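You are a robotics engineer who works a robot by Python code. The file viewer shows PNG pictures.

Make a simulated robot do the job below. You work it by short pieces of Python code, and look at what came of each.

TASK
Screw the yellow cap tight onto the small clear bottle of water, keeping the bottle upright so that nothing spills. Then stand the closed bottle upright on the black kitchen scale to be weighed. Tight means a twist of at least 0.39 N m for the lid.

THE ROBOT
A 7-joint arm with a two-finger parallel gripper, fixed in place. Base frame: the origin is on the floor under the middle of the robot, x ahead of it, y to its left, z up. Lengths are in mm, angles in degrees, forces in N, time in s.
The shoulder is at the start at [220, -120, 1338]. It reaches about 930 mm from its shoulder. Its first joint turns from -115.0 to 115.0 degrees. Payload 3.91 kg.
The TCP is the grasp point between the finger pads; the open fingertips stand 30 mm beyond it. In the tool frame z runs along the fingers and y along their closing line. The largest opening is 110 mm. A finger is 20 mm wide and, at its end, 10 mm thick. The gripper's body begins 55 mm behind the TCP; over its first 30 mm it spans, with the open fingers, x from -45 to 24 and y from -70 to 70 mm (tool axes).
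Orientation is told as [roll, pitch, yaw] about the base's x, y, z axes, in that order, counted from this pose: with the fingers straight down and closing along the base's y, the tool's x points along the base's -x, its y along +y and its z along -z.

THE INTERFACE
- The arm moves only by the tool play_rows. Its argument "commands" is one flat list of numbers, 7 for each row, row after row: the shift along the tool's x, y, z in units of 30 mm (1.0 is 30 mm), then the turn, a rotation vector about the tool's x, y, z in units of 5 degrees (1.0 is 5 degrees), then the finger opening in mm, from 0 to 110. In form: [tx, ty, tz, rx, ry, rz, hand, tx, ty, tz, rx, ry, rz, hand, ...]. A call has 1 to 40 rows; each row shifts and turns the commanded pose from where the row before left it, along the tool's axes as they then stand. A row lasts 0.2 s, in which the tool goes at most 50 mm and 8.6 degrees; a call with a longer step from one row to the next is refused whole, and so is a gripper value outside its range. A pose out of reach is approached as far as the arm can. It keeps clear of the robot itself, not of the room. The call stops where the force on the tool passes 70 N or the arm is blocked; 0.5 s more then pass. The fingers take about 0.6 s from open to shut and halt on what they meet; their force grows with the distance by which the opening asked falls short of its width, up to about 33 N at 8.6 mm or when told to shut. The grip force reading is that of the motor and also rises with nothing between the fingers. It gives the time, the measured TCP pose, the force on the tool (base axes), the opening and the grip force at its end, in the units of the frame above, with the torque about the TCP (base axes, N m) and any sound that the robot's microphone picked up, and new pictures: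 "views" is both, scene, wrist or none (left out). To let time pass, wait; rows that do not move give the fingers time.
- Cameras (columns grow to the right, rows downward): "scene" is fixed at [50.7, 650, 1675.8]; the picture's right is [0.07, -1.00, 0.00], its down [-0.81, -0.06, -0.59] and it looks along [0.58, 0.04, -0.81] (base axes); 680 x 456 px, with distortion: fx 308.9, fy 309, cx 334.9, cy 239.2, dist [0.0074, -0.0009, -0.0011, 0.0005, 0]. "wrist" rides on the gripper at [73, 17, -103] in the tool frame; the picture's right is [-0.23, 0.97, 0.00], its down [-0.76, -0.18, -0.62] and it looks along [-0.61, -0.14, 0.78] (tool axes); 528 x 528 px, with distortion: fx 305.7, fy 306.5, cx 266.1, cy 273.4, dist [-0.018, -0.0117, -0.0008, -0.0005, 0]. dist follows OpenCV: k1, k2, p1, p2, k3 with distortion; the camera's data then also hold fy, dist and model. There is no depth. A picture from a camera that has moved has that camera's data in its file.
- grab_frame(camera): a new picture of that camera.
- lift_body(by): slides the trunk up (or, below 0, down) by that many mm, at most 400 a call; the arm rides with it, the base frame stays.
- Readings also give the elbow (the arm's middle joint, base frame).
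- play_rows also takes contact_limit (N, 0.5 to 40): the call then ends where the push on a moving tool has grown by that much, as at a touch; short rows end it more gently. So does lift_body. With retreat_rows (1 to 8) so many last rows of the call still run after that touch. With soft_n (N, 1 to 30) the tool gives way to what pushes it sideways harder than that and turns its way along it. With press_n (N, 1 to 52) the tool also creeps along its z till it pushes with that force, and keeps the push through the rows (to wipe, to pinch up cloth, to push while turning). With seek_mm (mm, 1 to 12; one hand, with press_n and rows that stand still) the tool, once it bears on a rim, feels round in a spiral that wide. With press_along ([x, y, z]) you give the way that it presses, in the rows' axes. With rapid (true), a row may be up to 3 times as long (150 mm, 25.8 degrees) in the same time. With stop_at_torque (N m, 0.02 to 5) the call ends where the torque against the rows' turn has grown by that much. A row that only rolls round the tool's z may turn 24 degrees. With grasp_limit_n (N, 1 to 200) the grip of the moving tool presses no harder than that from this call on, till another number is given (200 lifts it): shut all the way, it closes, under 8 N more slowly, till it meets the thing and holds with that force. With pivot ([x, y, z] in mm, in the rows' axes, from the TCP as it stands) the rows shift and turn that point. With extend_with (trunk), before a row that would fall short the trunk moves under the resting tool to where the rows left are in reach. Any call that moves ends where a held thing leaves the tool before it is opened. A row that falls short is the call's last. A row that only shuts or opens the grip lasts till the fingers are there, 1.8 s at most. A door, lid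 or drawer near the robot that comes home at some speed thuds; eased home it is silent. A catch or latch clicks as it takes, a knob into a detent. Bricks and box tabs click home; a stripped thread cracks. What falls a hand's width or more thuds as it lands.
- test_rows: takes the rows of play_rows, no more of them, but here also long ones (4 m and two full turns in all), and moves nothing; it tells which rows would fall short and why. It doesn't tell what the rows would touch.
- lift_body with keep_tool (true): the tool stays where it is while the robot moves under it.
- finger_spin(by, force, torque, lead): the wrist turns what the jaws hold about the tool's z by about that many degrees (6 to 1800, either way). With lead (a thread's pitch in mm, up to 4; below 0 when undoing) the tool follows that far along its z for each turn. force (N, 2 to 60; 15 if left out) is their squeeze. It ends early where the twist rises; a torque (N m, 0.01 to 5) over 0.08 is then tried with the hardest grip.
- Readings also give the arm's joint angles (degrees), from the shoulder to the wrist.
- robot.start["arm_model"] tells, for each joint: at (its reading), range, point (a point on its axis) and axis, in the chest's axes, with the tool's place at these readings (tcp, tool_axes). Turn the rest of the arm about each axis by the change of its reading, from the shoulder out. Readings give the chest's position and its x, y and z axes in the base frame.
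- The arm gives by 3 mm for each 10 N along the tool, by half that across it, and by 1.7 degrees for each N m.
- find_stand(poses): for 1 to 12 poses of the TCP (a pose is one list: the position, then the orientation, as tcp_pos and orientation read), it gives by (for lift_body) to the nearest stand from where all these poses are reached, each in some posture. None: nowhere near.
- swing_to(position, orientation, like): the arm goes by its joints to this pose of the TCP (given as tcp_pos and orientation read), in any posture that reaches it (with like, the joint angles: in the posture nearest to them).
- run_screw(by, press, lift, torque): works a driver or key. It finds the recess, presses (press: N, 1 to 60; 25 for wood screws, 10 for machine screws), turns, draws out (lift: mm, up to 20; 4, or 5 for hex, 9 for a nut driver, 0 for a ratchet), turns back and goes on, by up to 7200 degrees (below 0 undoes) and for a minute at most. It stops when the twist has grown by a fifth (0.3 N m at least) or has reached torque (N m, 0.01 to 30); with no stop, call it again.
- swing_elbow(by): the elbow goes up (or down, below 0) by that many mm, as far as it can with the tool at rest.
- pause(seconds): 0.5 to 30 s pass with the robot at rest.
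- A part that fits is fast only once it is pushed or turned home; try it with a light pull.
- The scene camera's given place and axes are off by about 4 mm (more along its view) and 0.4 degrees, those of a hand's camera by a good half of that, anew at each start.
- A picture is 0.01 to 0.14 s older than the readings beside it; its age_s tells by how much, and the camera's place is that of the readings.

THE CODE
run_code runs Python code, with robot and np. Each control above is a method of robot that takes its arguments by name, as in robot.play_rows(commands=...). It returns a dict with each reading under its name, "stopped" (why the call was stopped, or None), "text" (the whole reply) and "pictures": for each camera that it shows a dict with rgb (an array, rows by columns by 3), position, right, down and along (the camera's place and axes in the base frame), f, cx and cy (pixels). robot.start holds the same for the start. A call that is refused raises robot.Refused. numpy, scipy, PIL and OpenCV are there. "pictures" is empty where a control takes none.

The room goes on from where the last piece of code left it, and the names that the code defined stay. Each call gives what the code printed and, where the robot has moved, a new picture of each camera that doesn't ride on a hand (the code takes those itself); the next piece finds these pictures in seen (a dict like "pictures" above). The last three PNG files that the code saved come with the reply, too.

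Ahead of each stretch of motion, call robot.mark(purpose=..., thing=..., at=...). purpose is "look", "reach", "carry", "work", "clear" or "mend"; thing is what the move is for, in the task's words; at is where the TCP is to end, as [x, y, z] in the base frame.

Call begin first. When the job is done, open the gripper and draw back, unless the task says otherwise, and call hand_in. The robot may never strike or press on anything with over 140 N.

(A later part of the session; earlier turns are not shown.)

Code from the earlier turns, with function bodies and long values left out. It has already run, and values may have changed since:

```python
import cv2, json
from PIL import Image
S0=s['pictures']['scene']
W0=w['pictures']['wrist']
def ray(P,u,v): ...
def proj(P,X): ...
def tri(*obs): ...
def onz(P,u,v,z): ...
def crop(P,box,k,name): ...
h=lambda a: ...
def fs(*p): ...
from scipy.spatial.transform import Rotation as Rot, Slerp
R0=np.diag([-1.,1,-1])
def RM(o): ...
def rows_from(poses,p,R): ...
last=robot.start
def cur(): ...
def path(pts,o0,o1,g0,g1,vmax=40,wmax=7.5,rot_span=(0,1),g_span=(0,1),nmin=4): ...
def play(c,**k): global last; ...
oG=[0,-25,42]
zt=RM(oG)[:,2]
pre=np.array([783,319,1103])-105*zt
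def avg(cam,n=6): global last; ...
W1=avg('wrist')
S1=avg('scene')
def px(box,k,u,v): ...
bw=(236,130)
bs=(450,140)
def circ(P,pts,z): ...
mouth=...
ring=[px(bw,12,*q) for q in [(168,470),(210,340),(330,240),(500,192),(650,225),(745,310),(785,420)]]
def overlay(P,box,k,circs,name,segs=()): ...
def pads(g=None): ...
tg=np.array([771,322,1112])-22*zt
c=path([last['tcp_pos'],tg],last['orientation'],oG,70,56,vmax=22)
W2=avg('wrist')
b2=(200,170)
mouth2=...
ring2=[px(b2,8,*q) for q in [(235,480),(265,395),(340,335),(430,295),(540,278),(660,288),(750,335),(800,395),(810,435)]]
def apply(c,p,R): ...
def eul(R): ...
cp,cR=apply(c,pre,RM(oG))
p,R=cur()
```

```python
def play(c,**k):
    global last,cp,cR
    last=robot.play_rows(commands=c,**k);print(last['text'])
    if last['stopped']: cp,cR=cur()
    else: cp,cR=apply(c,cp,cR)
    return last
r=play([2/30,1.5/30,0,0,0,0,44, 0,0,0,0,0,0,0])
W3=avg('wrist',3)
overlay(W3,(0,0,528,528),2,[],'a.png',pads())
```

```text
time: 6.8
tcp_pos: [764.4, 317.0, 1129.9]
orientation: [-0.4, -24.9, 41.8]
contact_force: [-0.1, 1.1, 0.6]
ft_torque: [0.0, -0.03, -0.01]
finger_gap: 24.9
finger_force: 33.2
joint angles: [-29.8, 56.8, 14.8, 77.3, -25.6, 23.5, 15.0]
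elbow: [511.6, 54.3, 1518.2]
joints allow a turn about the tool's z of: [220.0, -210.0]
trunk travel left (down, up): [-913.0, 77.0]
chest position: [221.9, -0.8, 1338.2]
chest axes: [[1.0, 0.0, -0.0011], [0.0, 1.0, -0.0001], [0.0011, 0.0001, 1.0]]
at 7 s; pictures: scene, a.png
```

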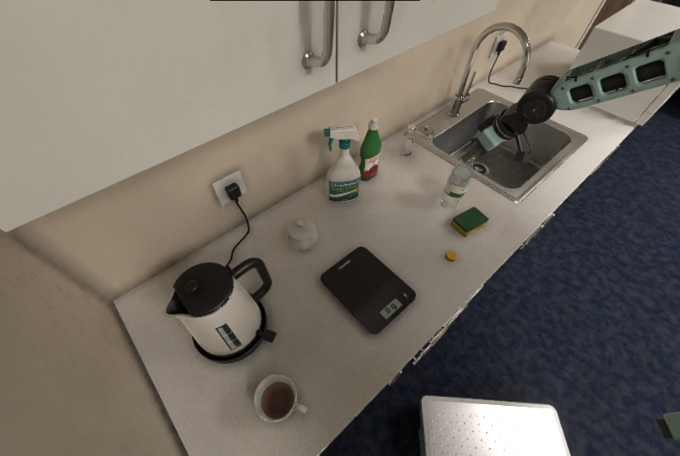

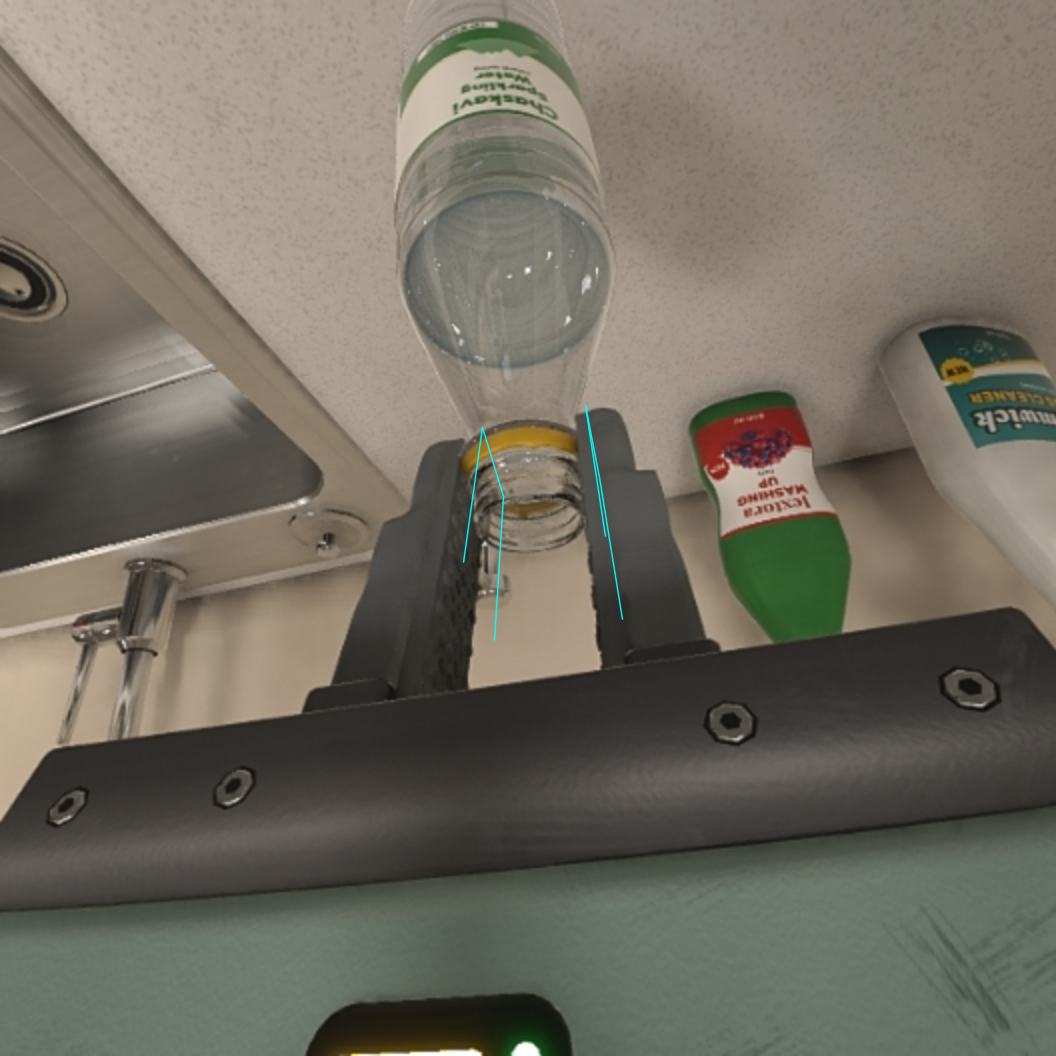

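```python
zG=last['tcp_pos'][2];o0=eul(cR);o1=o0+[0,0,23]
end=np.array([493,428,cp[2]+8])
c=path([cp,cp+[-4,6,52],[640,385,cp[2]+56],[497,427,cp[2]+50],end],o0,o1,0,0,vmax=26)
print(len(c)//7,robot.test_rows(commands=c)['text'])
robot.mark(purpose='carry',thing='small clear bottle of water',at=[493,428,zG])
r=play(c)
W4=avg('wrist',3);S4=avg('scene')
crop(W4,(0,0,528,528),2,'a.png');crop(S4,(370,170,530,330),6,'b.png')
```

```text
19 every row is in reach
time: 11.4
tcp_pos: [492.4, 430.3, 1139.7]
orientation: [-0.2, -24.7, 64.7]
contact_force: [0.7, -0.4, -4.4]
ft_torque: [-0.04, -0.01, 0.03]
finger_gap: 24.9
finger_force: 32.9
joint angles: [-56.2, 45.8, 10.5, 99.1, -32.0, 12.5, 27.2]
elbow: [381.3, 136.1, 1577.4]
joints allow a turn about the tool's z of: [210.0, -230.0]
trunk travel left (down, up): [-913.0, 77.0]
chest position: [221.2, 1.2, 1335.8]
chest axes: [[1.0, 0.0, -0.0009], [0.0, 1.0, -0.0003], [0.0009, 0.0003, 1.0]]
at 11 s; pictures: scene, a.png, b.png
```

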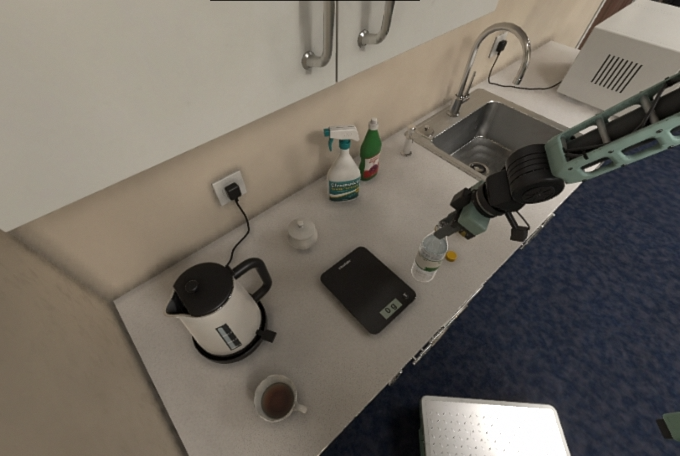

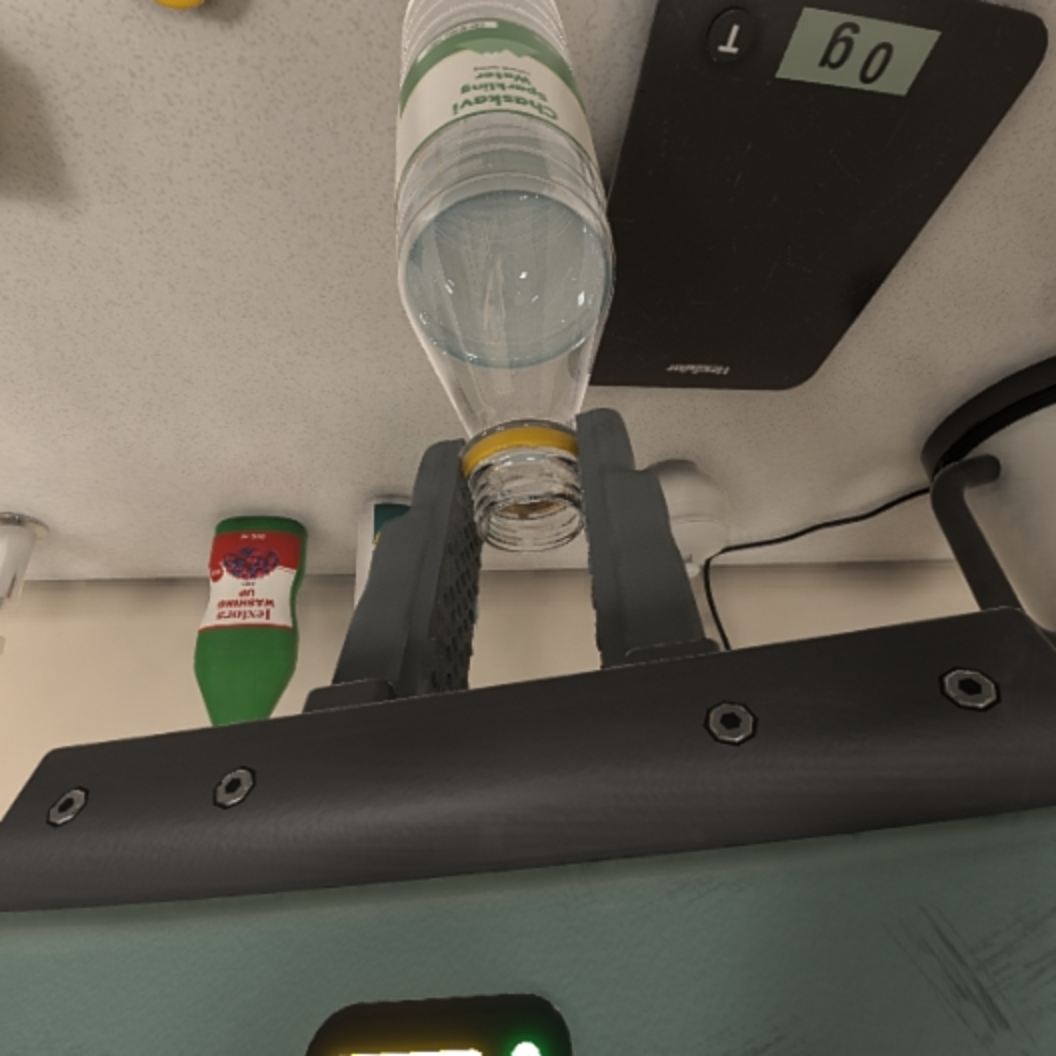

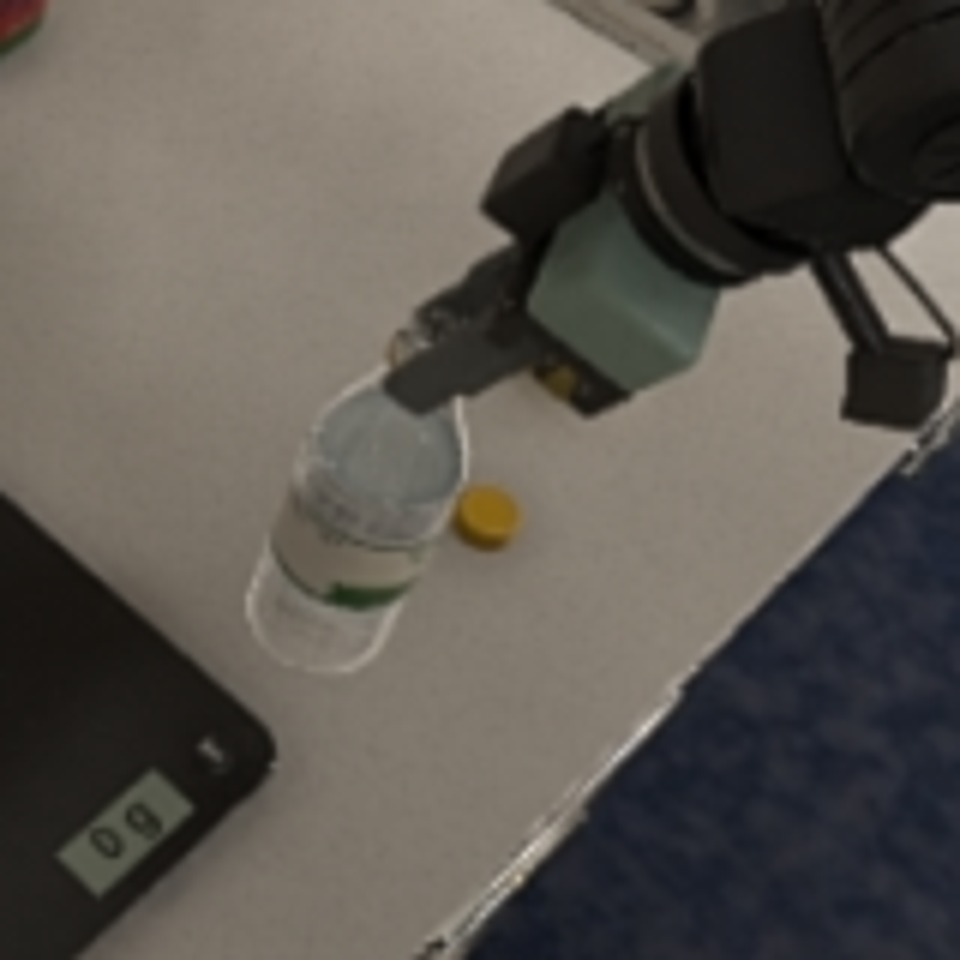

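```python
def lin(d,n,g): return [float(x) for x in list(cR.T@np.array(d,float)/30/n)+[0,0,0,g]]*n
r=play(lin([0,0,-13],6,0),contact_limit=4)
```

```text
time: 13.2
tcp_pos: [492.2, 428.8, 1128.5]
orientation: [-0.2, -24.7, 64.7]
contact_force: [0.1, -0.2, -3.3]
ft_torque: [-0.07, 0.02, -0.01]
finger_gap: 24.9
finger_force: 33.0
joint angles: [-56.6, 46.8, 9.8, 98.8, -32.1, 11.6, 27.3]
elbow: [381.2, 139.4, 1570.4]
joints allow a turn about the tool's z of: [210.0, -230.0]
trunk travel left (down, up): [-913.0, 77.0]
chest position: [221.1, 1.2, 1335.8]
chest axes: [[1.0, 0.0, -0.0009], [0.0, 1.0, -0.0003], [0.0009, 0.0003, 1.0]]
stopped in row 6: the force on the tool changed by as much as was asked; the commanded pose now lies on the row's line, as far along as the tool got
at 13 s; pictures: scene
```

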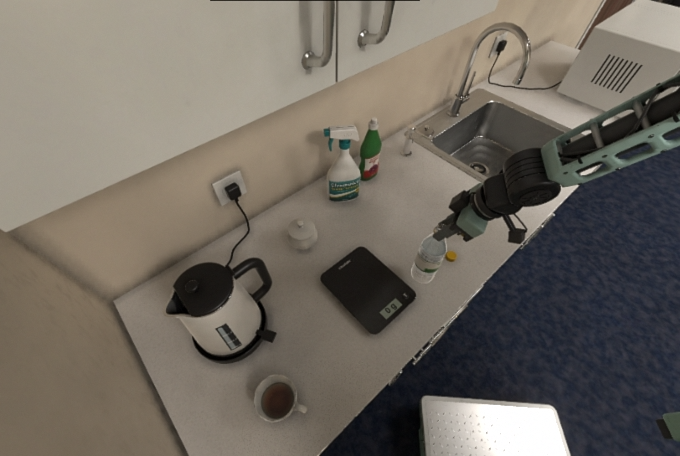

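```python
cp=np.array([493,428,1128.5]);cR=RM(o1)
robot.mark(purpose='clear',thing='small clear bottle of water',at=[493,428,1128])
r=play(lin([0,0,-0.6],1,0)+[0,0,0,0,0,0,56])
W5=avg('wrist');T5=cur()
oC=[0,0,128];preC=np.array([566,345,1005.])
c=path([cp,cp+[-5,-12,48],[566,345,1185],[566,345,1080],preC],o1,oC,56,56,vmax=36,rot_span=(0.08,0.68))
print(len(c)//7,robot.test_rows(commands=c)['text'])
crop(W5,(0,0,528,528),2,'a.png');crop(W5,(200,170,330,290),8,'b.png')
```

```text
time: 14.0
tcp_pos: [492.7, 429.2, 1128.1]
orientation: [-0.2, -24.7, 64.7]
contact_force: [-0.2, 0.4, -0.4]
ft_torque: [0.04, 0.02, 0.0]
finger_gap: 56.0
finger_force: 0.1
joint angles: [-56.6, 46.9, 9.8, 98.8, -32.1, 11.6, 27.3]
elbow: [381.3, 138.1, 1571.3]
joints allow a turn about the tool's z of: [210.0, -230.0]
trunk travel left (down, up): [-913.0, 77.0]
chest position: [221.0, 1.1, 1335.9]
chest axes: [[1.0, 0.0, -0.0008], [0.0, 1.0, -0.0002], [0.0008, 0.0002, 1.0]]
21 every row is in reach
at 14 s; pictures: scene, a.png, b.png
```

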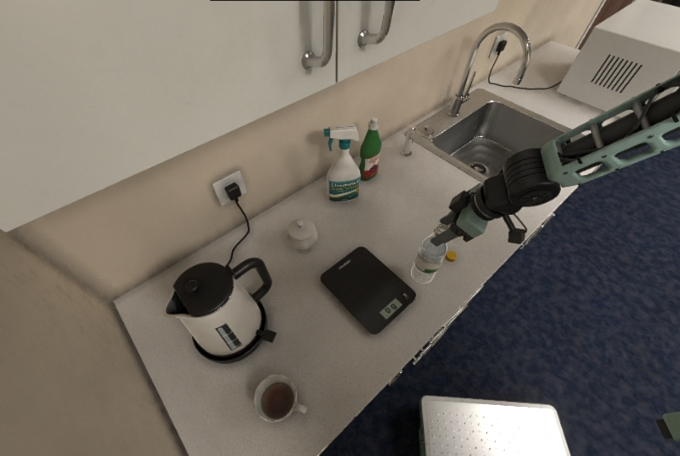

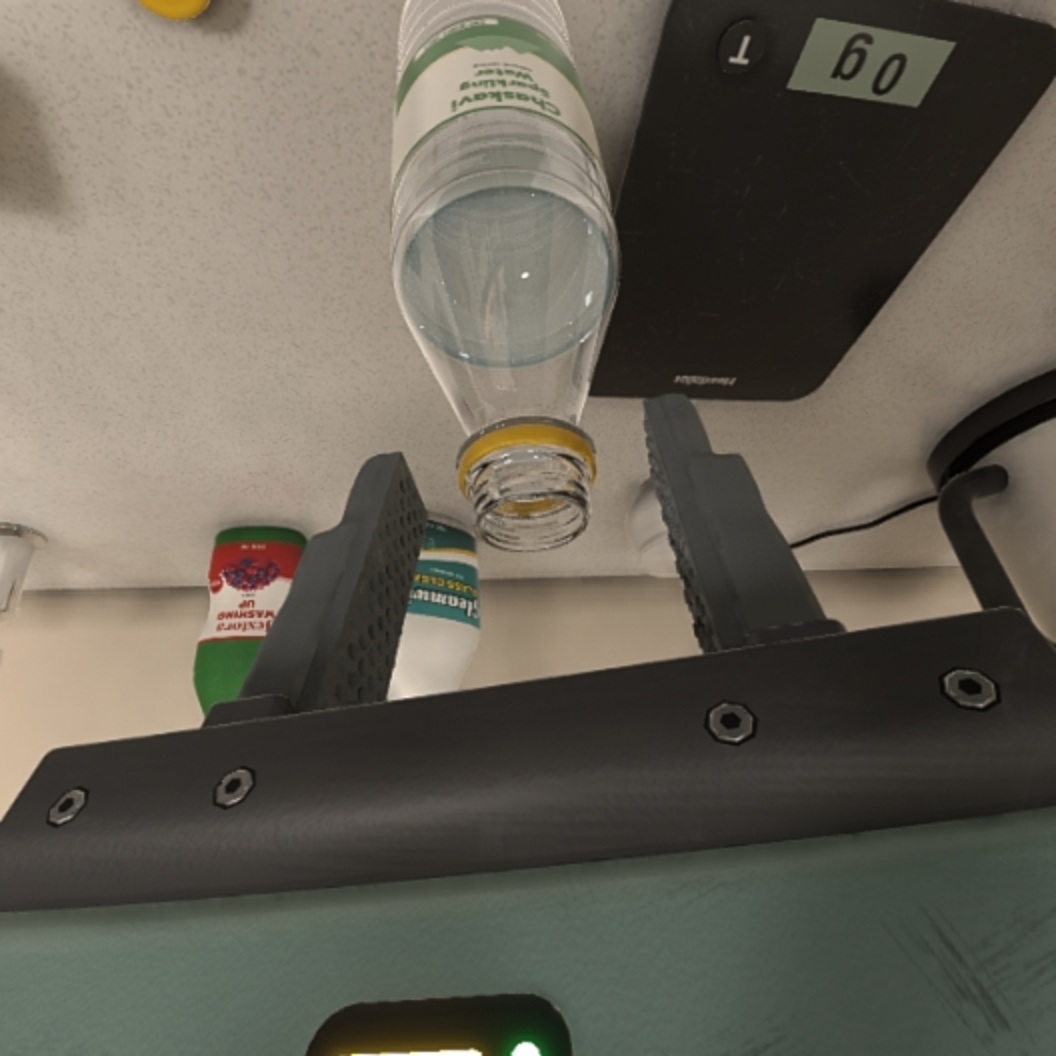

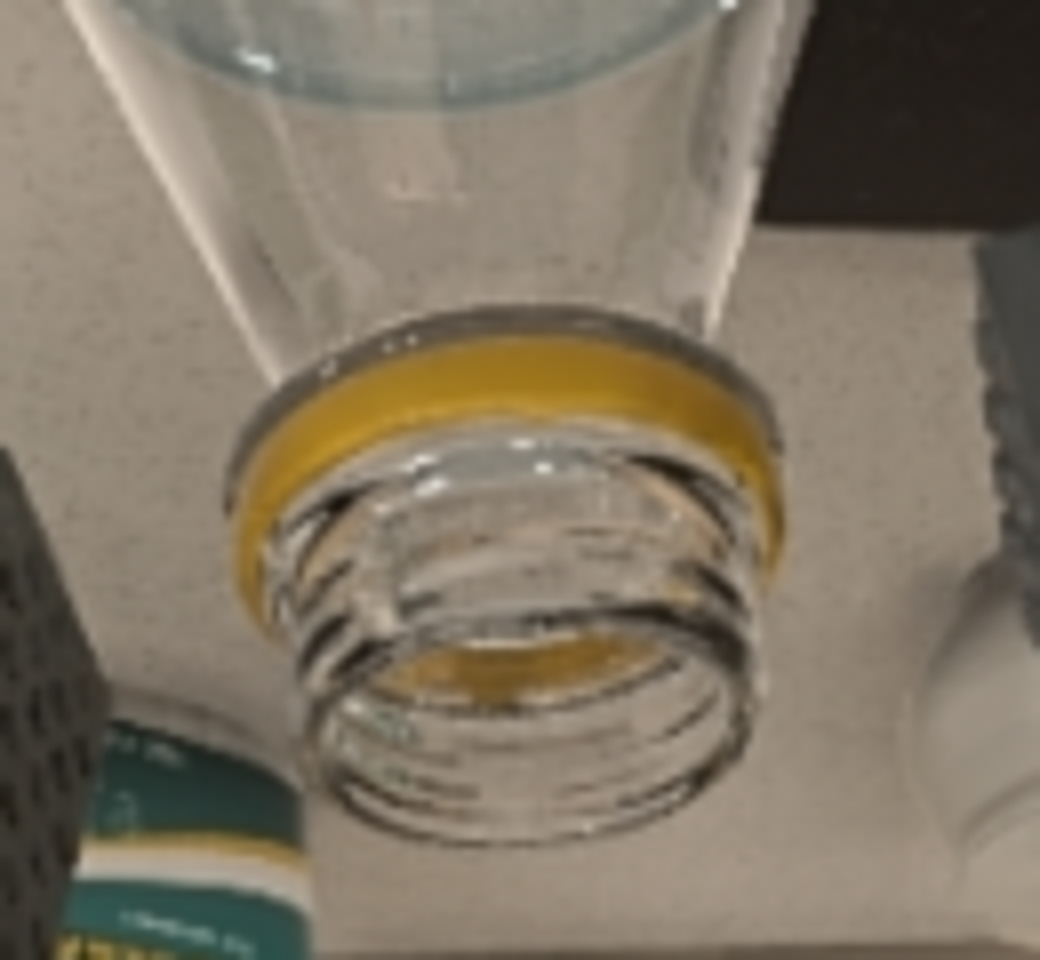

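```python
mouth5=[px(b2,8,*q) for q in [(300,745),(340,808),(420,842),(500,850),(600,840),(700,795),(757,705),(730,640),(640,606),(520,608),(400,640),(328,690)]]
ring5=[px(b2,8,*q) for q in [(220,505),(250,420),(325,358),(415,320),(520,302),(640,312),(730,358),(775,415),(786,460)]]
print(circ(W5,mouth5,1124.5),circ(W5,ring5,1107))
B=np.r_[circ(W5,mouth5,1124.5)[0]]
def box(x,y,z): return np.array(np.meshgrid(np.linspace(*x,8),np.linspace(*y,12),np.linspace(*z,6))).reshape(3,-1).T
def clear(c,p,R):
    out=[]
    for r_ in np.array(c).reshape(-1,7):
        p,R=apply(r_,p,R);g=max(r_[6],28)/2
        H=np.vstack([box((-10,10),(g,g+14),(-55,30)),box((-10,10),(-g-14,-g),(-55,30)),box((-45,24),(-70,70),(-85,-55)),box((-60,35),(-30,30),(-110,-70)),box((-35,35),(-85,85),(-120,-85)),box((55,110),(-20,50),(-135,-85)),box((-55,55),(-55,55),(-250,-120))])@R.T+p
        rad=np.interp(H[:,2],[900,1050,1105,1126],[34,34,17,15]);d=np.linalg.norm(H[:,:2]-B,axis=1)-rad
        out.append(round(float(np.hypot(np.maximum(d,0),np.maximum(H[:,2]-1126,0)).min())))
    return out
print(clear(c,cp,cR))
print(tri((W5,h(174),h(-6)),(S0,400+412/8-.5,130+1002/8-.5),(W0,220+520/9-.5,220+256/9-.5)))
print('T',tri((W5,h(741),h(50)),(S0,h(810),h(592)),(W0,h(692),h(332))),'logo',tri((W5,h(705),h(380)),(S0,h(690),h(528)),(W0,h(886),h(383))))
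```

```text
(array([498.8 , 436.65]), np.float64(26.7), 0.39) (array([499.35, 437.11]), np.float64(33.45), 0.17)
[8, 10, 12, 10, 14, 24, 32, 44, 58, 72, 81, 80, 64, 49, 40, 38, 36, 32, 29, 28, 27]
(array([560.7, 348.7, 925.5]), [4.0, 0.9, 3.6])
T (array([419.3, 491.3, 930.6]), [0.2, 1.2, 1.2]) logo (array([503.7, 654.3, 932. ]), [0.8, 0.9, 1.3])
at 14 s; pictures: none, as the robot has not moved
```

```python
robot.mark(purpose='reach',thing='yellow cap',at=preC.tolist())
r=play(c)
W6=avg('wrist');T6=cur();S6=avg('scene',3)
crop(W6,(0,0,528,528),2,'a.png');crop(S6,(370,150,530,310),6,'b.png')
```

```text
time: 18.5
tcp_pos: [565.2, 344.0, 1005.1]
orientation: [0.0, -0.1, 127.8]
contact_force: [0.9, -0.1, -0.1]
ft_torque: [0.0, 0.02, 0.01]
finger_gap: 56.0
finger_force: 0.4
joint angles: [-32.9, 69.5, 33.5, 82.5, -48.8, 43.2, -42.1]
elbow: [517.6, 100.2, 1440.9]
joints allow a turn about the tool's z of: [280.0, -140.0]
trunk travel left (down, up): [-913.0, 77.0]
chest position: [220.9, 0.6, 1336.4]
chest axes: [[1.0, 0.0, -0.001], [0.0, 1.0, -0.0002], [0.001, 0.0002, 1.0]]
at 19 s; pictures: scene, a.png, b.png
```

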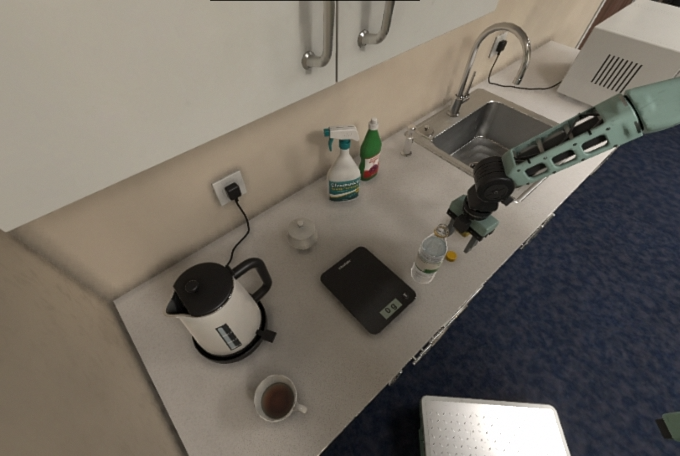

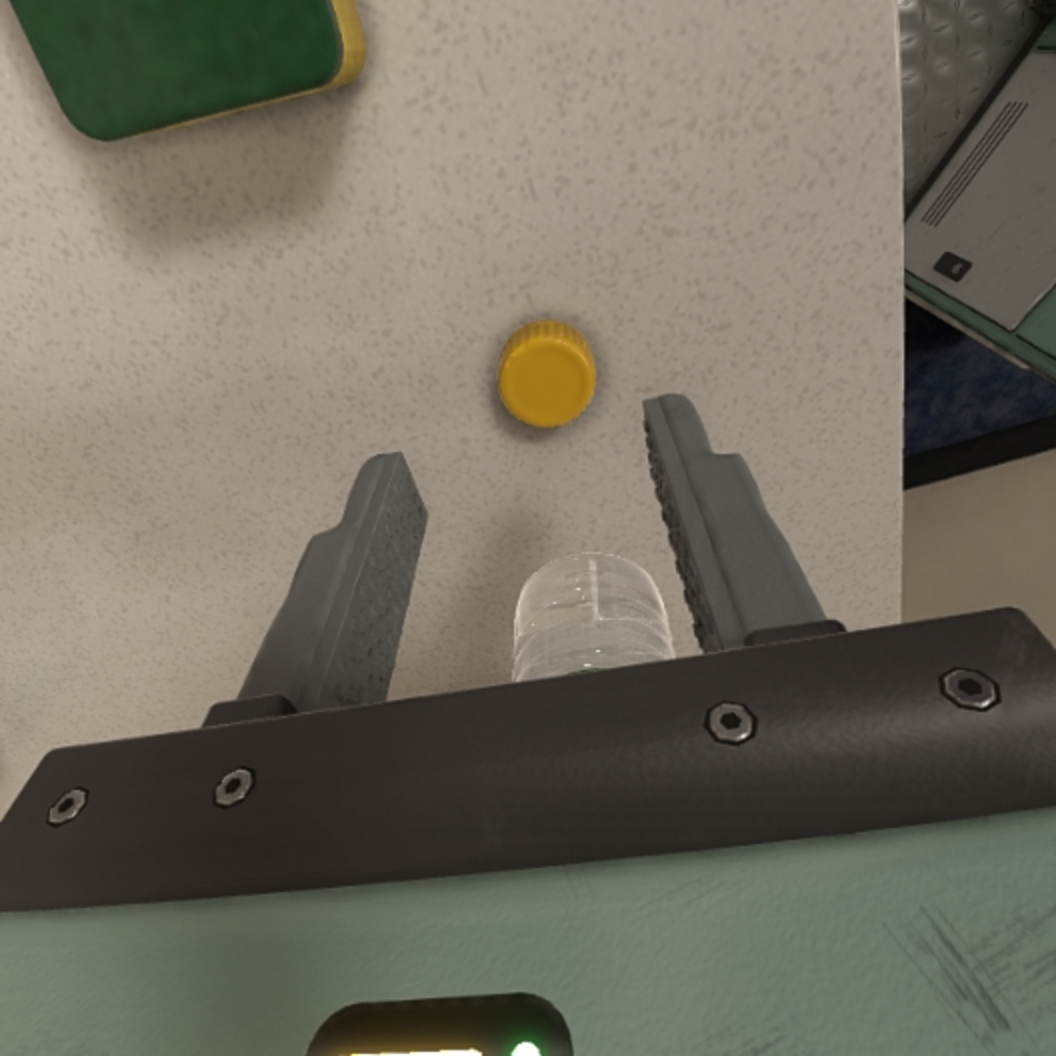

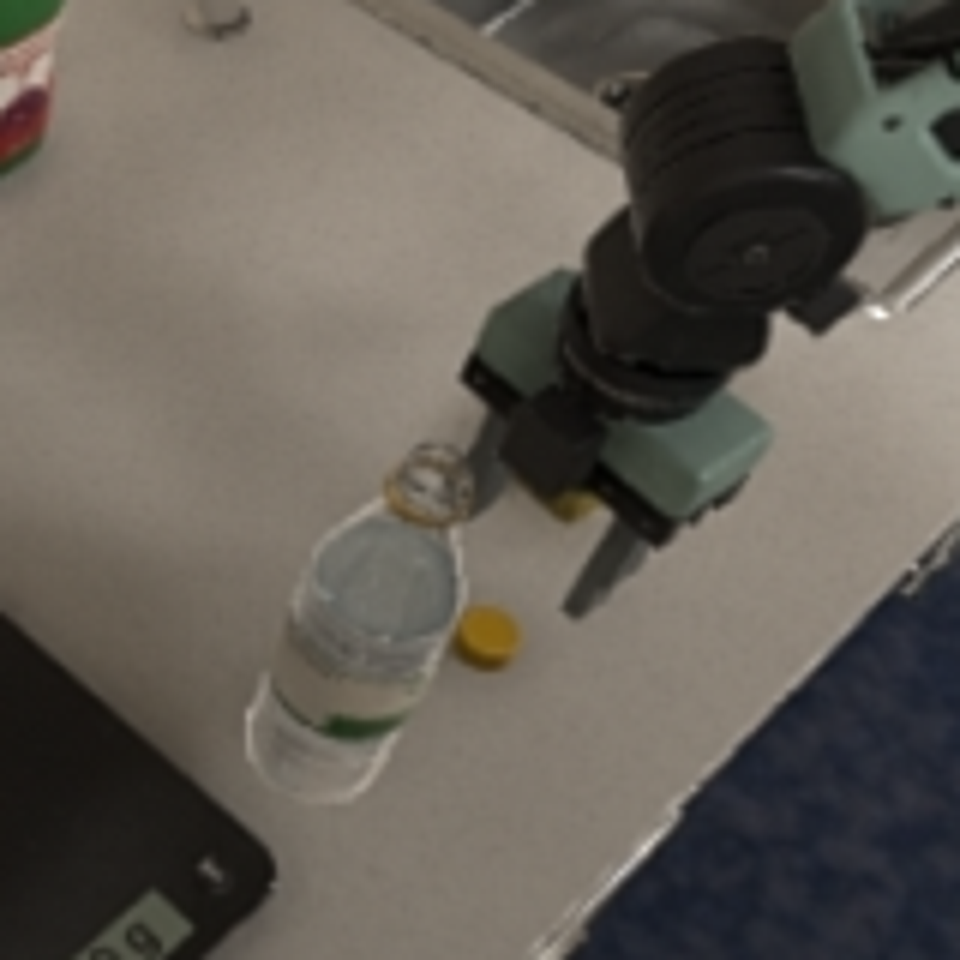

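```python
crop(W6,(234,148,314,228),12,'a.png');crop(W5,(55,0,125,30),12,'b.png')
print(tri((W6,h(547),h(383)),(S0,400+412/8-.5,130+1002/8-.5),(W0,220+520/9-.5,220+256/9-.5)))
print(tri((W6,h(547),h(383)),(W0,220+520/9-.5,220+256/9-.5)))
# counter height by matching its speckle between wrist views
def ortho(P,x0,y0,w,hh,z,res=0.5):
    X,Y=np.meshgrid(x0+np.arange(0,w,res),y0+np.arange(0,hh,res))
    q=proj(P,np.c_[X.ravel(),Y.ravel(),np.full(X.size,z)]).reshape(*X.shape,2).astype(np.float32)
    g=cv2.remap(P['rgb'].astype(np.float32).mean(2),q[...,0],q[...,1],cv2.INTER_CUBIC)
    return cv2.GaussianBlur(g,(0,0),1.5)-cv2.GaussianBlur(g,(0,0),6)
for z in (900,905,910,915):
    a=ortho(W5,590,370,50,50,z);b=ortho(W6,575,355,80,80,z)
    m=cv2.matchTemplate(b,a,cv2.TM_CCOEFF_NORMED);_,mx,_,l=cv2.minMaxLoc(m);print(z,round(mx,2),np.array(l)*.5-15)
```

```text
(array([560.4, 347.2, 923.6]), [0.5, 1.3, 1.7])
(array([559.9, 346.5, 924.3]), [1.0, 1.0])
900 0.29 [-7.  7.]
905 0.3 [-4.  5.]
910 0.32 [-1.  3.]
915 0.34 [2. 1.]
at 19 s; pictures: a.png, b.png
```

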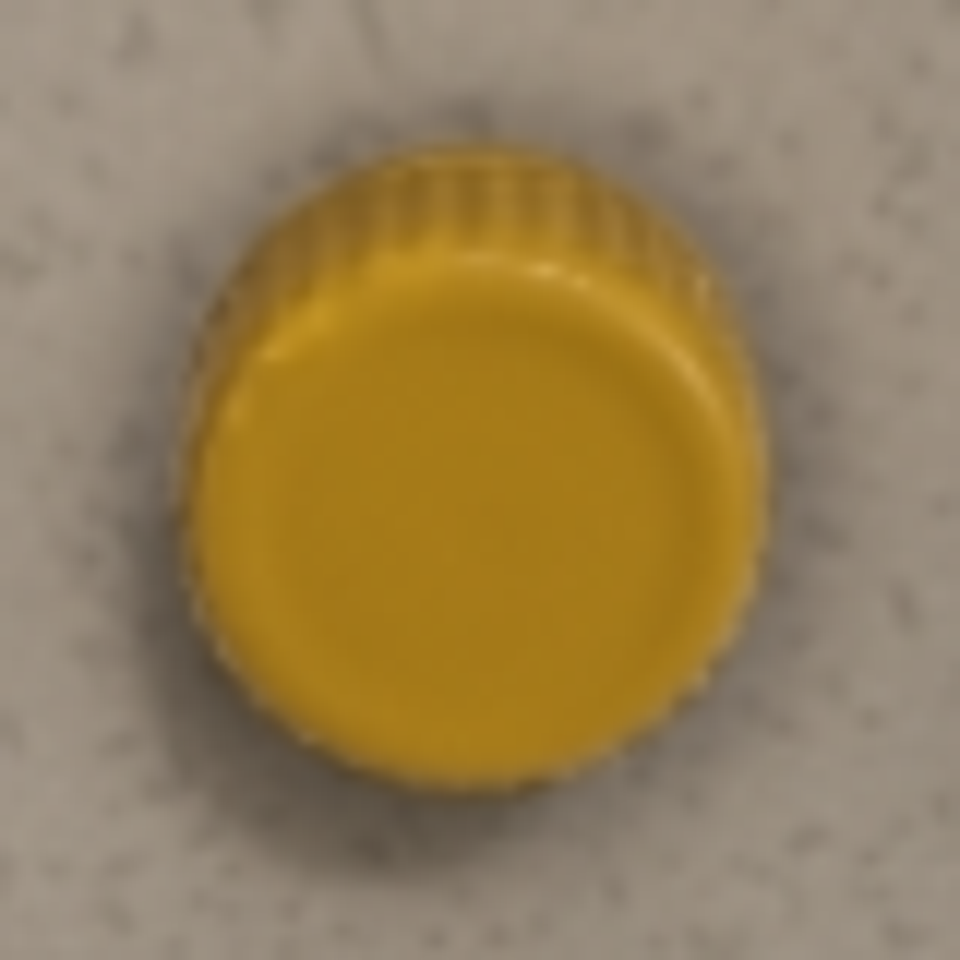

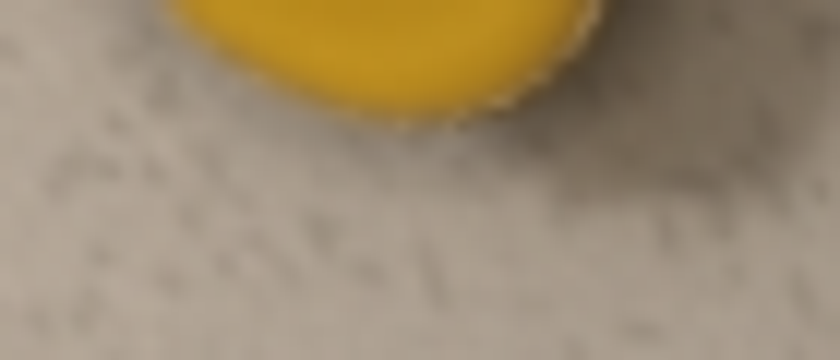

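```python
b6=(234,148)
top6=[px(b6,12,*q) for q in [(183,520),(210,640),(300,742),(390,785),(470,797),(580,776),(690,700),(750,600),(772,500)]]
bot6=[px(b6,12,*q) for q in [(205,335),(260,230),(350,168),(460,142),(570,158),(660,215),(725,305)]]
top5=[px((55,0),12,*q) for q in [(168,5),(230,66),(320,110),(410,126),(500,108),(565,60),(600,5)]]
for z in (920,923,926,929): print(z,circ(W6,top6,z),circ(W5,top5,z))
for z in (908,911,914): print(z,circ(W6,bot6,z))
overlay(W6,(170,180,370,360),5,[],'a.png',pads())
```

```text
920 (array([559.44, 349.45]), np.float64(31.69), 0.11) (array([562.68, 345.99]), np.float64(30.3), 0.17)
923 (array([560.06, 348.29]), np.float64(31.18), 0.11) (array([561.24, 345.9 ]), np.float64(29.96), 0.17)
926 (array([560.69, 347.12]), np.float64(30.68), 0.11) (array([559.79, 345.81]), np.float64(29.63), 0.16)
929 (array([561.32, 345.96]), np.float64(30.17), 0.11) (array([558.34, 345.72]), np.float64(29.29), 0.16)
908 (array([560.14, 348.32]), np.float64(31.13), 0.08)
911 (array([560.72, 347.24]), np.float64(30.67), 0.08)
914 (array([561.3 , 346.17]), np.float64(30.2), 0.08)
at 19 s; pictures: a.png
```

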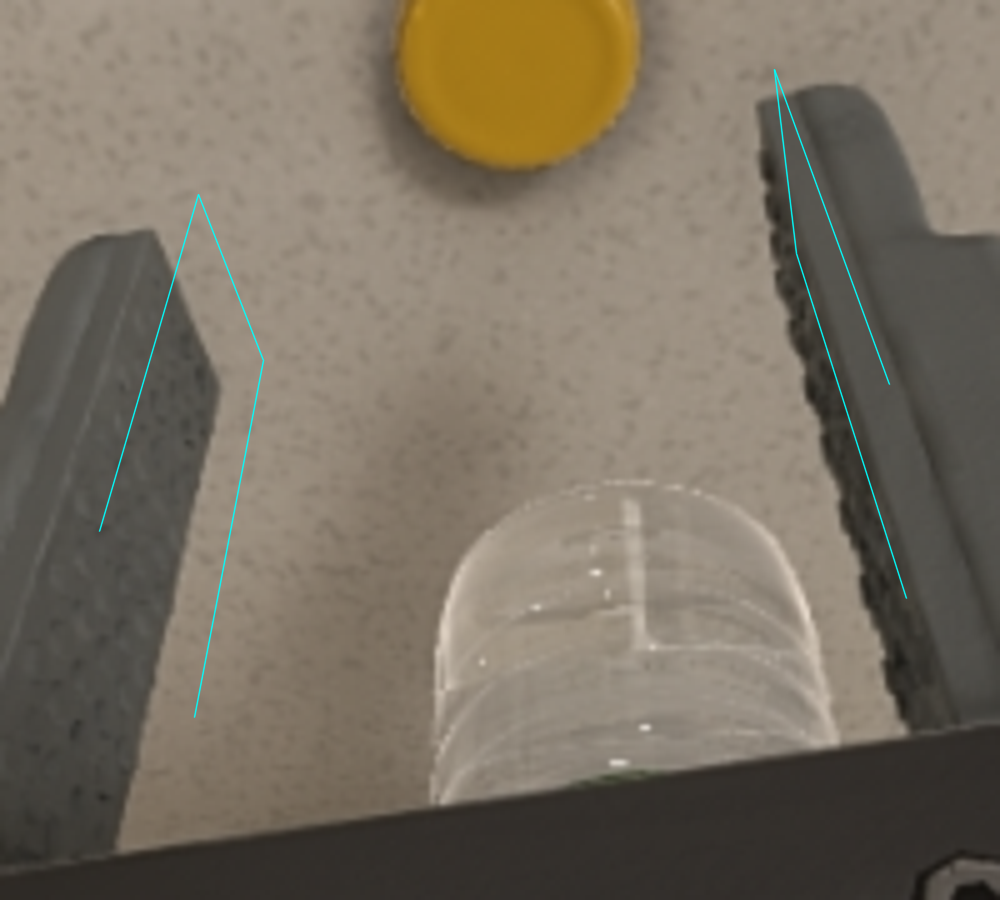

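```python
from scipy.optimize import least_squares
def CM(P): return np.stack([P['right'],P['down'],P['along']],1)
def fix(P,x):
    Q=dict(P);C=CM(P);Q['position']=P['position']+C@x[:3];C=C@Rot.from_rotvec(x[3:6],degrees=True).as_matrix()
    Q['right'],Q['down'],Q['along']=C.T;return Q
def hit(P,u,v,z):
    o,d=ray(P,u,v);return o+d*(z-o[2])/d[2]
views={'0':W0,'1':W1,'2':W2,'4':W4,'5':W5,'6':W6}
def okpatch(P,x,y,s):
    X=np.array([[x+a,y+b,912] for a in np.linspace(-s,s,7) for b in np.linspace(-s,s,7)])
    if ((X-P['position'])@P['along']/np.linalg.norm(X-P['position'],axis=1)).min()<0.55: return False
    q=proj(P,X)
    if q.min()<2 or q[:,0].max()>525 or (q[:,1]>375-0.15*q[:,0]).any(): return False
    v=P['rgb'][q[:,1].astype(int),q[:,0].astype(int)].astype(float).mean(1);return v.min()>85 and v.std()<14
def matches(views):
    M=[];ks=list(views)
    for x in range(400,1000,35):
        for y in range(150,650,35):
            g=[k for k in ks if okpatch(views[k],x,y,22)]
            for i,a in enumerate(g):
                for b in g[i+1:]:
                    if (a,b)==('4','5'): continue
                    A=ortho(views[a],x-22,y-22,44,44,912);Bq=ortho(views[b],x-34,y-34,68,68,912)
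                    m=cv2.matchTemplate(Bq,A,cv2.TM_CCOEFF_NORMED);_,mx,_,l=cv2.minMaxLoc(m)
                    if mx>0.36 and 0<min(l) and max(l)<m.shape[0]-1:
                        sub=lambda a_,b_,c_:0.5*(a_-c_)/(a_-2*b_+c_)
                        d=(np.array(l)+[sub(*m[l[1],l[0]-1:l[0]+2]),sub(*m[l[1]-1:l[1]+2,l[0]])])*.5-12
                        M.append((a,b,proj(views[a],[x,y,912])[0],proj(views[b],[x+d[0],y+d[1],912])[0],d,mx))
    return M
M=matches(views)
import collections
for k,n in collections.Counter((m[0],m[1]) for m in M).items(): print(k,n,np.median([m[4] for m in M if m[:2]==k],0).round(1),np.std([m[4] for m in M if m[:2]==k],0).round(1))
for P,T in ((W5,T5),(W6,T6)): print(T[1].T@(P['position']-T[0]),(T[1].T@CM(P)).round(3).T)
```

```text
('0', '6') 16 [0.9 1.7] [0.5 0.3]
('0', '5') 29 [ 0.1 -0.4] [0.3 0.3]
('0', '4') 32 [ 0.5 -1.5] [0.3 0.2]
('4', '6') 10 [0.3 3.4] [0.1 0.1]
('5', '6') 10 [0.7 2.3] [0.2 0.1]
('0', '1') 17 [-2.  -0.8] [0.3 0.2]
('1', '4') 27 [ 2.  -0.8] [0.5 0.2]
('1', '5') 23 [1.7 0.6] [0.4 0.1]
('1', '6') 2 [2.9 2.8] [0. 0.]
('1', '2') 36 [-1.3 -0.4] [2.7 2. ]
('2', '4') 21 [ 3.5 -0.5] [0.3 0.1]
('2', '5') 18 [3. 1.] [0.2 0.1]
('0', '2') 14 [-3.2 -1.1] [0.3 0.2]
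[  72.13993711   15.7713638  -103.13114737] [[-0.225  0.974 -0.001]
 [-0.762 -0.177 -0.623]
 [-0.607 -0.14   0.782]]
[  73.53028661   14.7784518  -102.92849126] [[-0.228  0.974 -0.004]
 [-0.761 -0.18  -0.623]
 [-0.607 -0.139  0.782]]
at 19 s; pictures: none, as the robot has not moved
```

```python
Ct=Rot.from_matrix(np.array([[-0.227,0.974,0],[-0.762,-0.178,-0.623],[-0.607,-0.141,0.782]]).T).as_matrix();ct=np.array([73,17,-103.])
def tool(P):
    R=CM(P)@Ct.T;return P['position']-R@ct,R
fc=[((1,-1),px((170,180),5,152,230)),((-1,-1),px((170,180),5,220,380)),((1,1),px((170,180),5,756,103))]
def res(x,usef):
    V={k:fix(P,x) for k,P in views.items()}
    for i,k in enumerate(V): V[k]['position']=V[k]['position']+x[10+3*i:13+3*i]
    r_=[(hit(V[a],*p,x[6])-hit(V[b],*q,x[6]))[:2]/0.3 for a,b,p,q,d,mx in M]
    r_+=[x[:3]/2.5,x[3:6]/0.25,x[10:]/0.3,(x[7:10]-[10,0.5,30])/[1,1,1]]
    if usef:
        p,R=tool(W6)
        for (sx,sy),uv in fc: r_.append((proj(fix(W6,x),p+R@[sx*x[7],sy*(28+x[8]),x[9]])[0]-uv)/0.6)
    return np.concatenate(r_)
for usef in (0,1):
    so=least_squares(res,np.r_[np.zeros(6),912,10,.5,30,np.zeros(18)],args=(usef,),loss='soft_l1');X=so.x
    print(X[:10].round(2),X[10:].round(1),np.sqrt(np.diag(np.linalg.inv(so.jac.T@so.jac)))[:10].round(2),np.median(abs(so.fun)))
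    F6,F5=fix(W6,X),fix(W5,X)
    print('bot',circ(F6,bot6,X[6]))
    for z in (923,926,929): print(z,circ(F6,top6,z),circ(F5,top5,z))
print(tool(W6)[0],eul(tool(W6)[1]),cp,eul(cR))
```

```text
[ 2.4600e+00 -7.5000e-01  1.6400e+00 -5.0000e-02 -1.9000e-01 -5.0000e-02
  9.1295e+02  1.0000e+01  5.0000e-01  3.0000e+01] [-0.  -0.  -0.2 -0.4 -0.  -0.   1.   0.2  0.1 -0.4  0.2  0.1  0.3 -0.9
 -0.1  0.  -0.   0. ] [0.37 0.87 0.77 0.03 0.04 0.03 1.34 1.   1.   1.  ] 0.38819735020448815
bot (array([559.58, 345.74]), np.float64(30.1), 0.08)
923 (array([558.55, 347.44]), np.float64(30.9), 0.11) (array([560.02, 347.71]), np.float64(29.89), 0.17)
926 (array([559.17, 346.27]), np.float64(30.39), 0.11) (array([558.56, 347.63]), np.float64(29.56), 0.16)
929 (array([559.79, 345.1 ]), np.float64(29.88), 0.11) (array([557.11, 347.55]), np.float64(29.22), 0.16)
[ 1.8300e+00 -2.3100e+00  2.7200e+00 -7.0000e-02 -1.5000e-01 -7.0000e-02
  9.1064e+02  8.9800e+00  6.4000e-01  2.8250e+01] [ 0.3  0.1 -0.  -0.2 -0.1  0.1  1.2  0.3  0.1 -0.6  0.   0.1  0.1 -1.1
 -0.1 -0.1  0.  -0.1] [0.22 0.69 0.63 0.02 0.04 0.03 1.03 0.21 0.25 1.22] 0.37676196789372324
bot (array([560.12, 345.69]), np.float64(30.18), 0.08)
923 (array([559.57, 346.5 ]), np.float64(30.59), 0.11) (array([559.65, 347.78]), np.float64(29.68), 0.17)
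926 (array([560.19, 345.34]), np.float64(30.09), 0.11) (array([558.2, 347.7]), np.float64(29.34), 0.16)
929 (array([560.81, 344.17]), np.float64(29.58), 0.11) (array([556.74, 347.61]), np.float64(29.0), 0.16)
[ 566.9864368   344.80914515 1005.01967744] [  0.20106529  -0.14443058 127.76469158] [ 566.  345. 1005.] [  0.   0. 128.]
at 19 s; pictures: none, as the robot has not moved
```

```python
tg=np.array([559.8,345.7,944.0])
c=path([cp,[560,345.7,975],tg],eul(cR),[-0.1,0.1,128],56,44,vmax=18)
robot.mark(purpose='reach',thing='yellow cap',at=tg.tolist())
r=play(c)
W7=avg('wrist');print(tool(W7)[0],eul(tool(W7)[1]))
def pads(P,g=None):
    p,R=tool(P);g=last['finger_gap'] if g is None else g
    return [np.array([p+R@np.array([x,s*(g/2+.6),z]) for x,z in [(10,-20),(9,28.3),(-9,28.3),(-10,-20)]]) for s in (1,-1)]
p7=tool(W7)[0]
overlay(fix(W7,X),(190,180,340,300),7,[((p7[0],p7[1],910.7),30.1),((p7[0],p7[1],925.5),30.1)],'a.png',pads(W7))
```

```text
time: 20.0
tcp_pos: [560.8, 347.0, 944.2]
orientation: [0.0, 0.0, 127.7]
contact_force: [-0.8, -0.6, 1.2]
ft_torque: [0.02, 0.0, -0.01]
finger_gap: 44.7
finger_force: 0.1
joint angles: [-35.5, 76.1, 30.3, 78.5, -50.6, 39.4, -40.9]
elbow: [519.1, 118.1, 1399.2]
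joints allow a turn about the tool's z of: [280.0, -140.0]
trunk travel left (down, up): [-913.0, 77.0]
chest position: [220.9, 0.7, 1336.4]
chest axes: [[1.0, 0.0, -0.001], [0.0, 1.0, -0.0002], [0.001, 0.0002, 1.0]]
[561.15647121 346.93236335 944.55940234] [ 1.13339410e-01 -7.44845824e-02  1.27704958e+02]
at 20 s; pictures: scene, a.png
```

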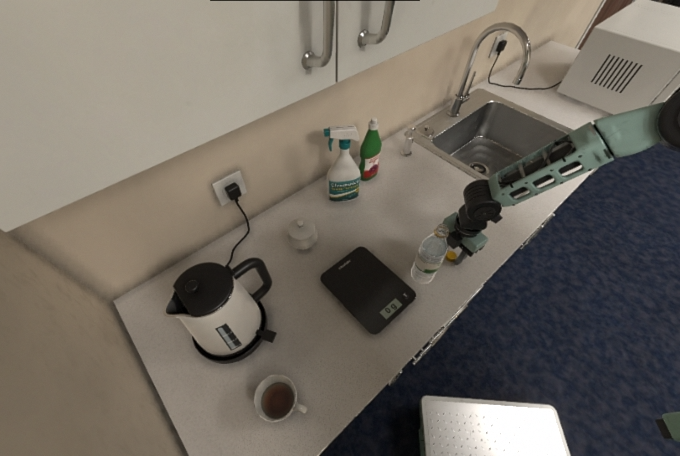

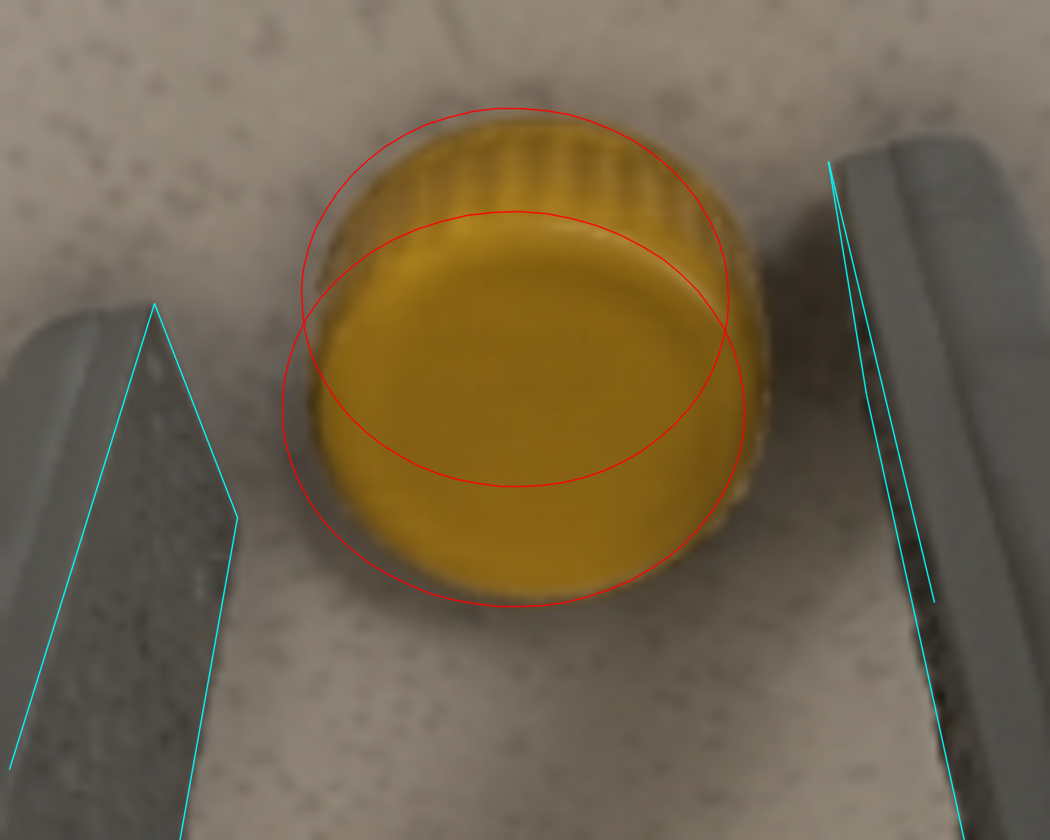

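```python
r=play([0,1.2/30,2/30,0,0,0,38, 0,0,0,0,0,0,0])
W8=avg('wrist');print(tool(W8)[0],eul(tool(W8)[1]));p8=tool(W8)[0]
overlay(fix(W8,X),(190,180,340,300),7,[((p8[0],p8[1],911.5),30.1),((p8[0],p8[1],925),30.1)],'a.png',pads(W8))
F5=fix(W5,X);F1=fix(W1,X);F2=fix(W2,X)
for z in (1121,1123,1125,1127): print(z,circ(F5,mouth5,z),circ(F2,mouth2,z),circ(F1,mouth,z))
for z in (1103,1105,1107,1109): print(z,circ(F5,ring5,z),circ(F2,ring2,z),circ(F1,ring,z))
```

```text
time: 21.2
tcp_pos: [559.4, 346.8, 941.8]
orientation: [-0.2, 0.1, 127.8]
contact_force: [0.1, 0.2, 0.0]
ft_torque: [-0.02, 0.01, -0.01]
finger_gap: 30.6
finger_force: 32.8
joint angles: [-35.8, 76.1, 29.9, 78.8, -50.8, 38.9, -40.5]
elbow: [513.6, 116.5, 1394.7]
joints allow a turn about the tool's z of: [280.0, -140.0]
trunk travel left (down, up): [-913.0, 77.0]
chest position: [220.9, 0.7, 1336.4]
chest axes: [[1.0, 0.0, -0.001], [0.0, 1.0, -0.0002], [0.001, 0.0002, 1.0]]
[560.16200213 347.2117148  941.07179562] [-1.21032846e-01  2.11715780e-01  1.27657867e+02]
1121 (array([498.76, 439.57]), np.float64(26.92), 0.41) (array([774.03, 323.66]), np.float64(27.01), 0.37) (array([772.87, 321.86]), np.float64(26.66), 0.33)
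1123 (array([496.75, 436.63]), np.float64(26.12), 0.4) (array([771.07, 321.74]), np.float64(26.21), 0.36) (array([771.15, 320.51]), np.float64(26.26), 0.32)
1125 (array([494.73, 433.69]), np.float64(25.33), 0.39) (array([768.11, 319.82]), np.float64(25.42), 0.35) (array([769.42, 319.15]), np.float64(25.87), 0.32)
1127 (array([492.72, 430.74]), np.float64(24.53), 0.37) (array([765.14, 317.9 ]), np.float64(24.63), 0.34) (array([767.7, 317.8]), np.float64(25.47), 0.31)
1103 (array([499.63, 440.45]), np.float64(33.83), 0.18) (array([775.37, 324.22]), np.float64(34.46), 0.16) (array([774.9 , 323.15]), np.float64(34.05), 0.2)
1105 (array([498.02, 438.1 ]), np.float64(33.04), 0.17) (array([773.  , 322.69]), np.float64(33.66), 0.15) (array([773.35, 321.94]), np.float64(33.61), 0.2)
1107 (array([496.41, 435.76]), np.float64(32.25), 0.17) (array([770.62, 321.16]), np.float64(32.86), 0.15) (array([771.81, 320.73]), np.float64(33.16), 0.2)
1109 (array([494.8 , 433.42]), np.float64(31.46), 0.16) (array([768.25, 319.62]), np.float64(32.06), 0.15) (array([770.26, 319.52]), np.float64(32.72), 0.2)
at 21 s; pictures: scene, a.png
```

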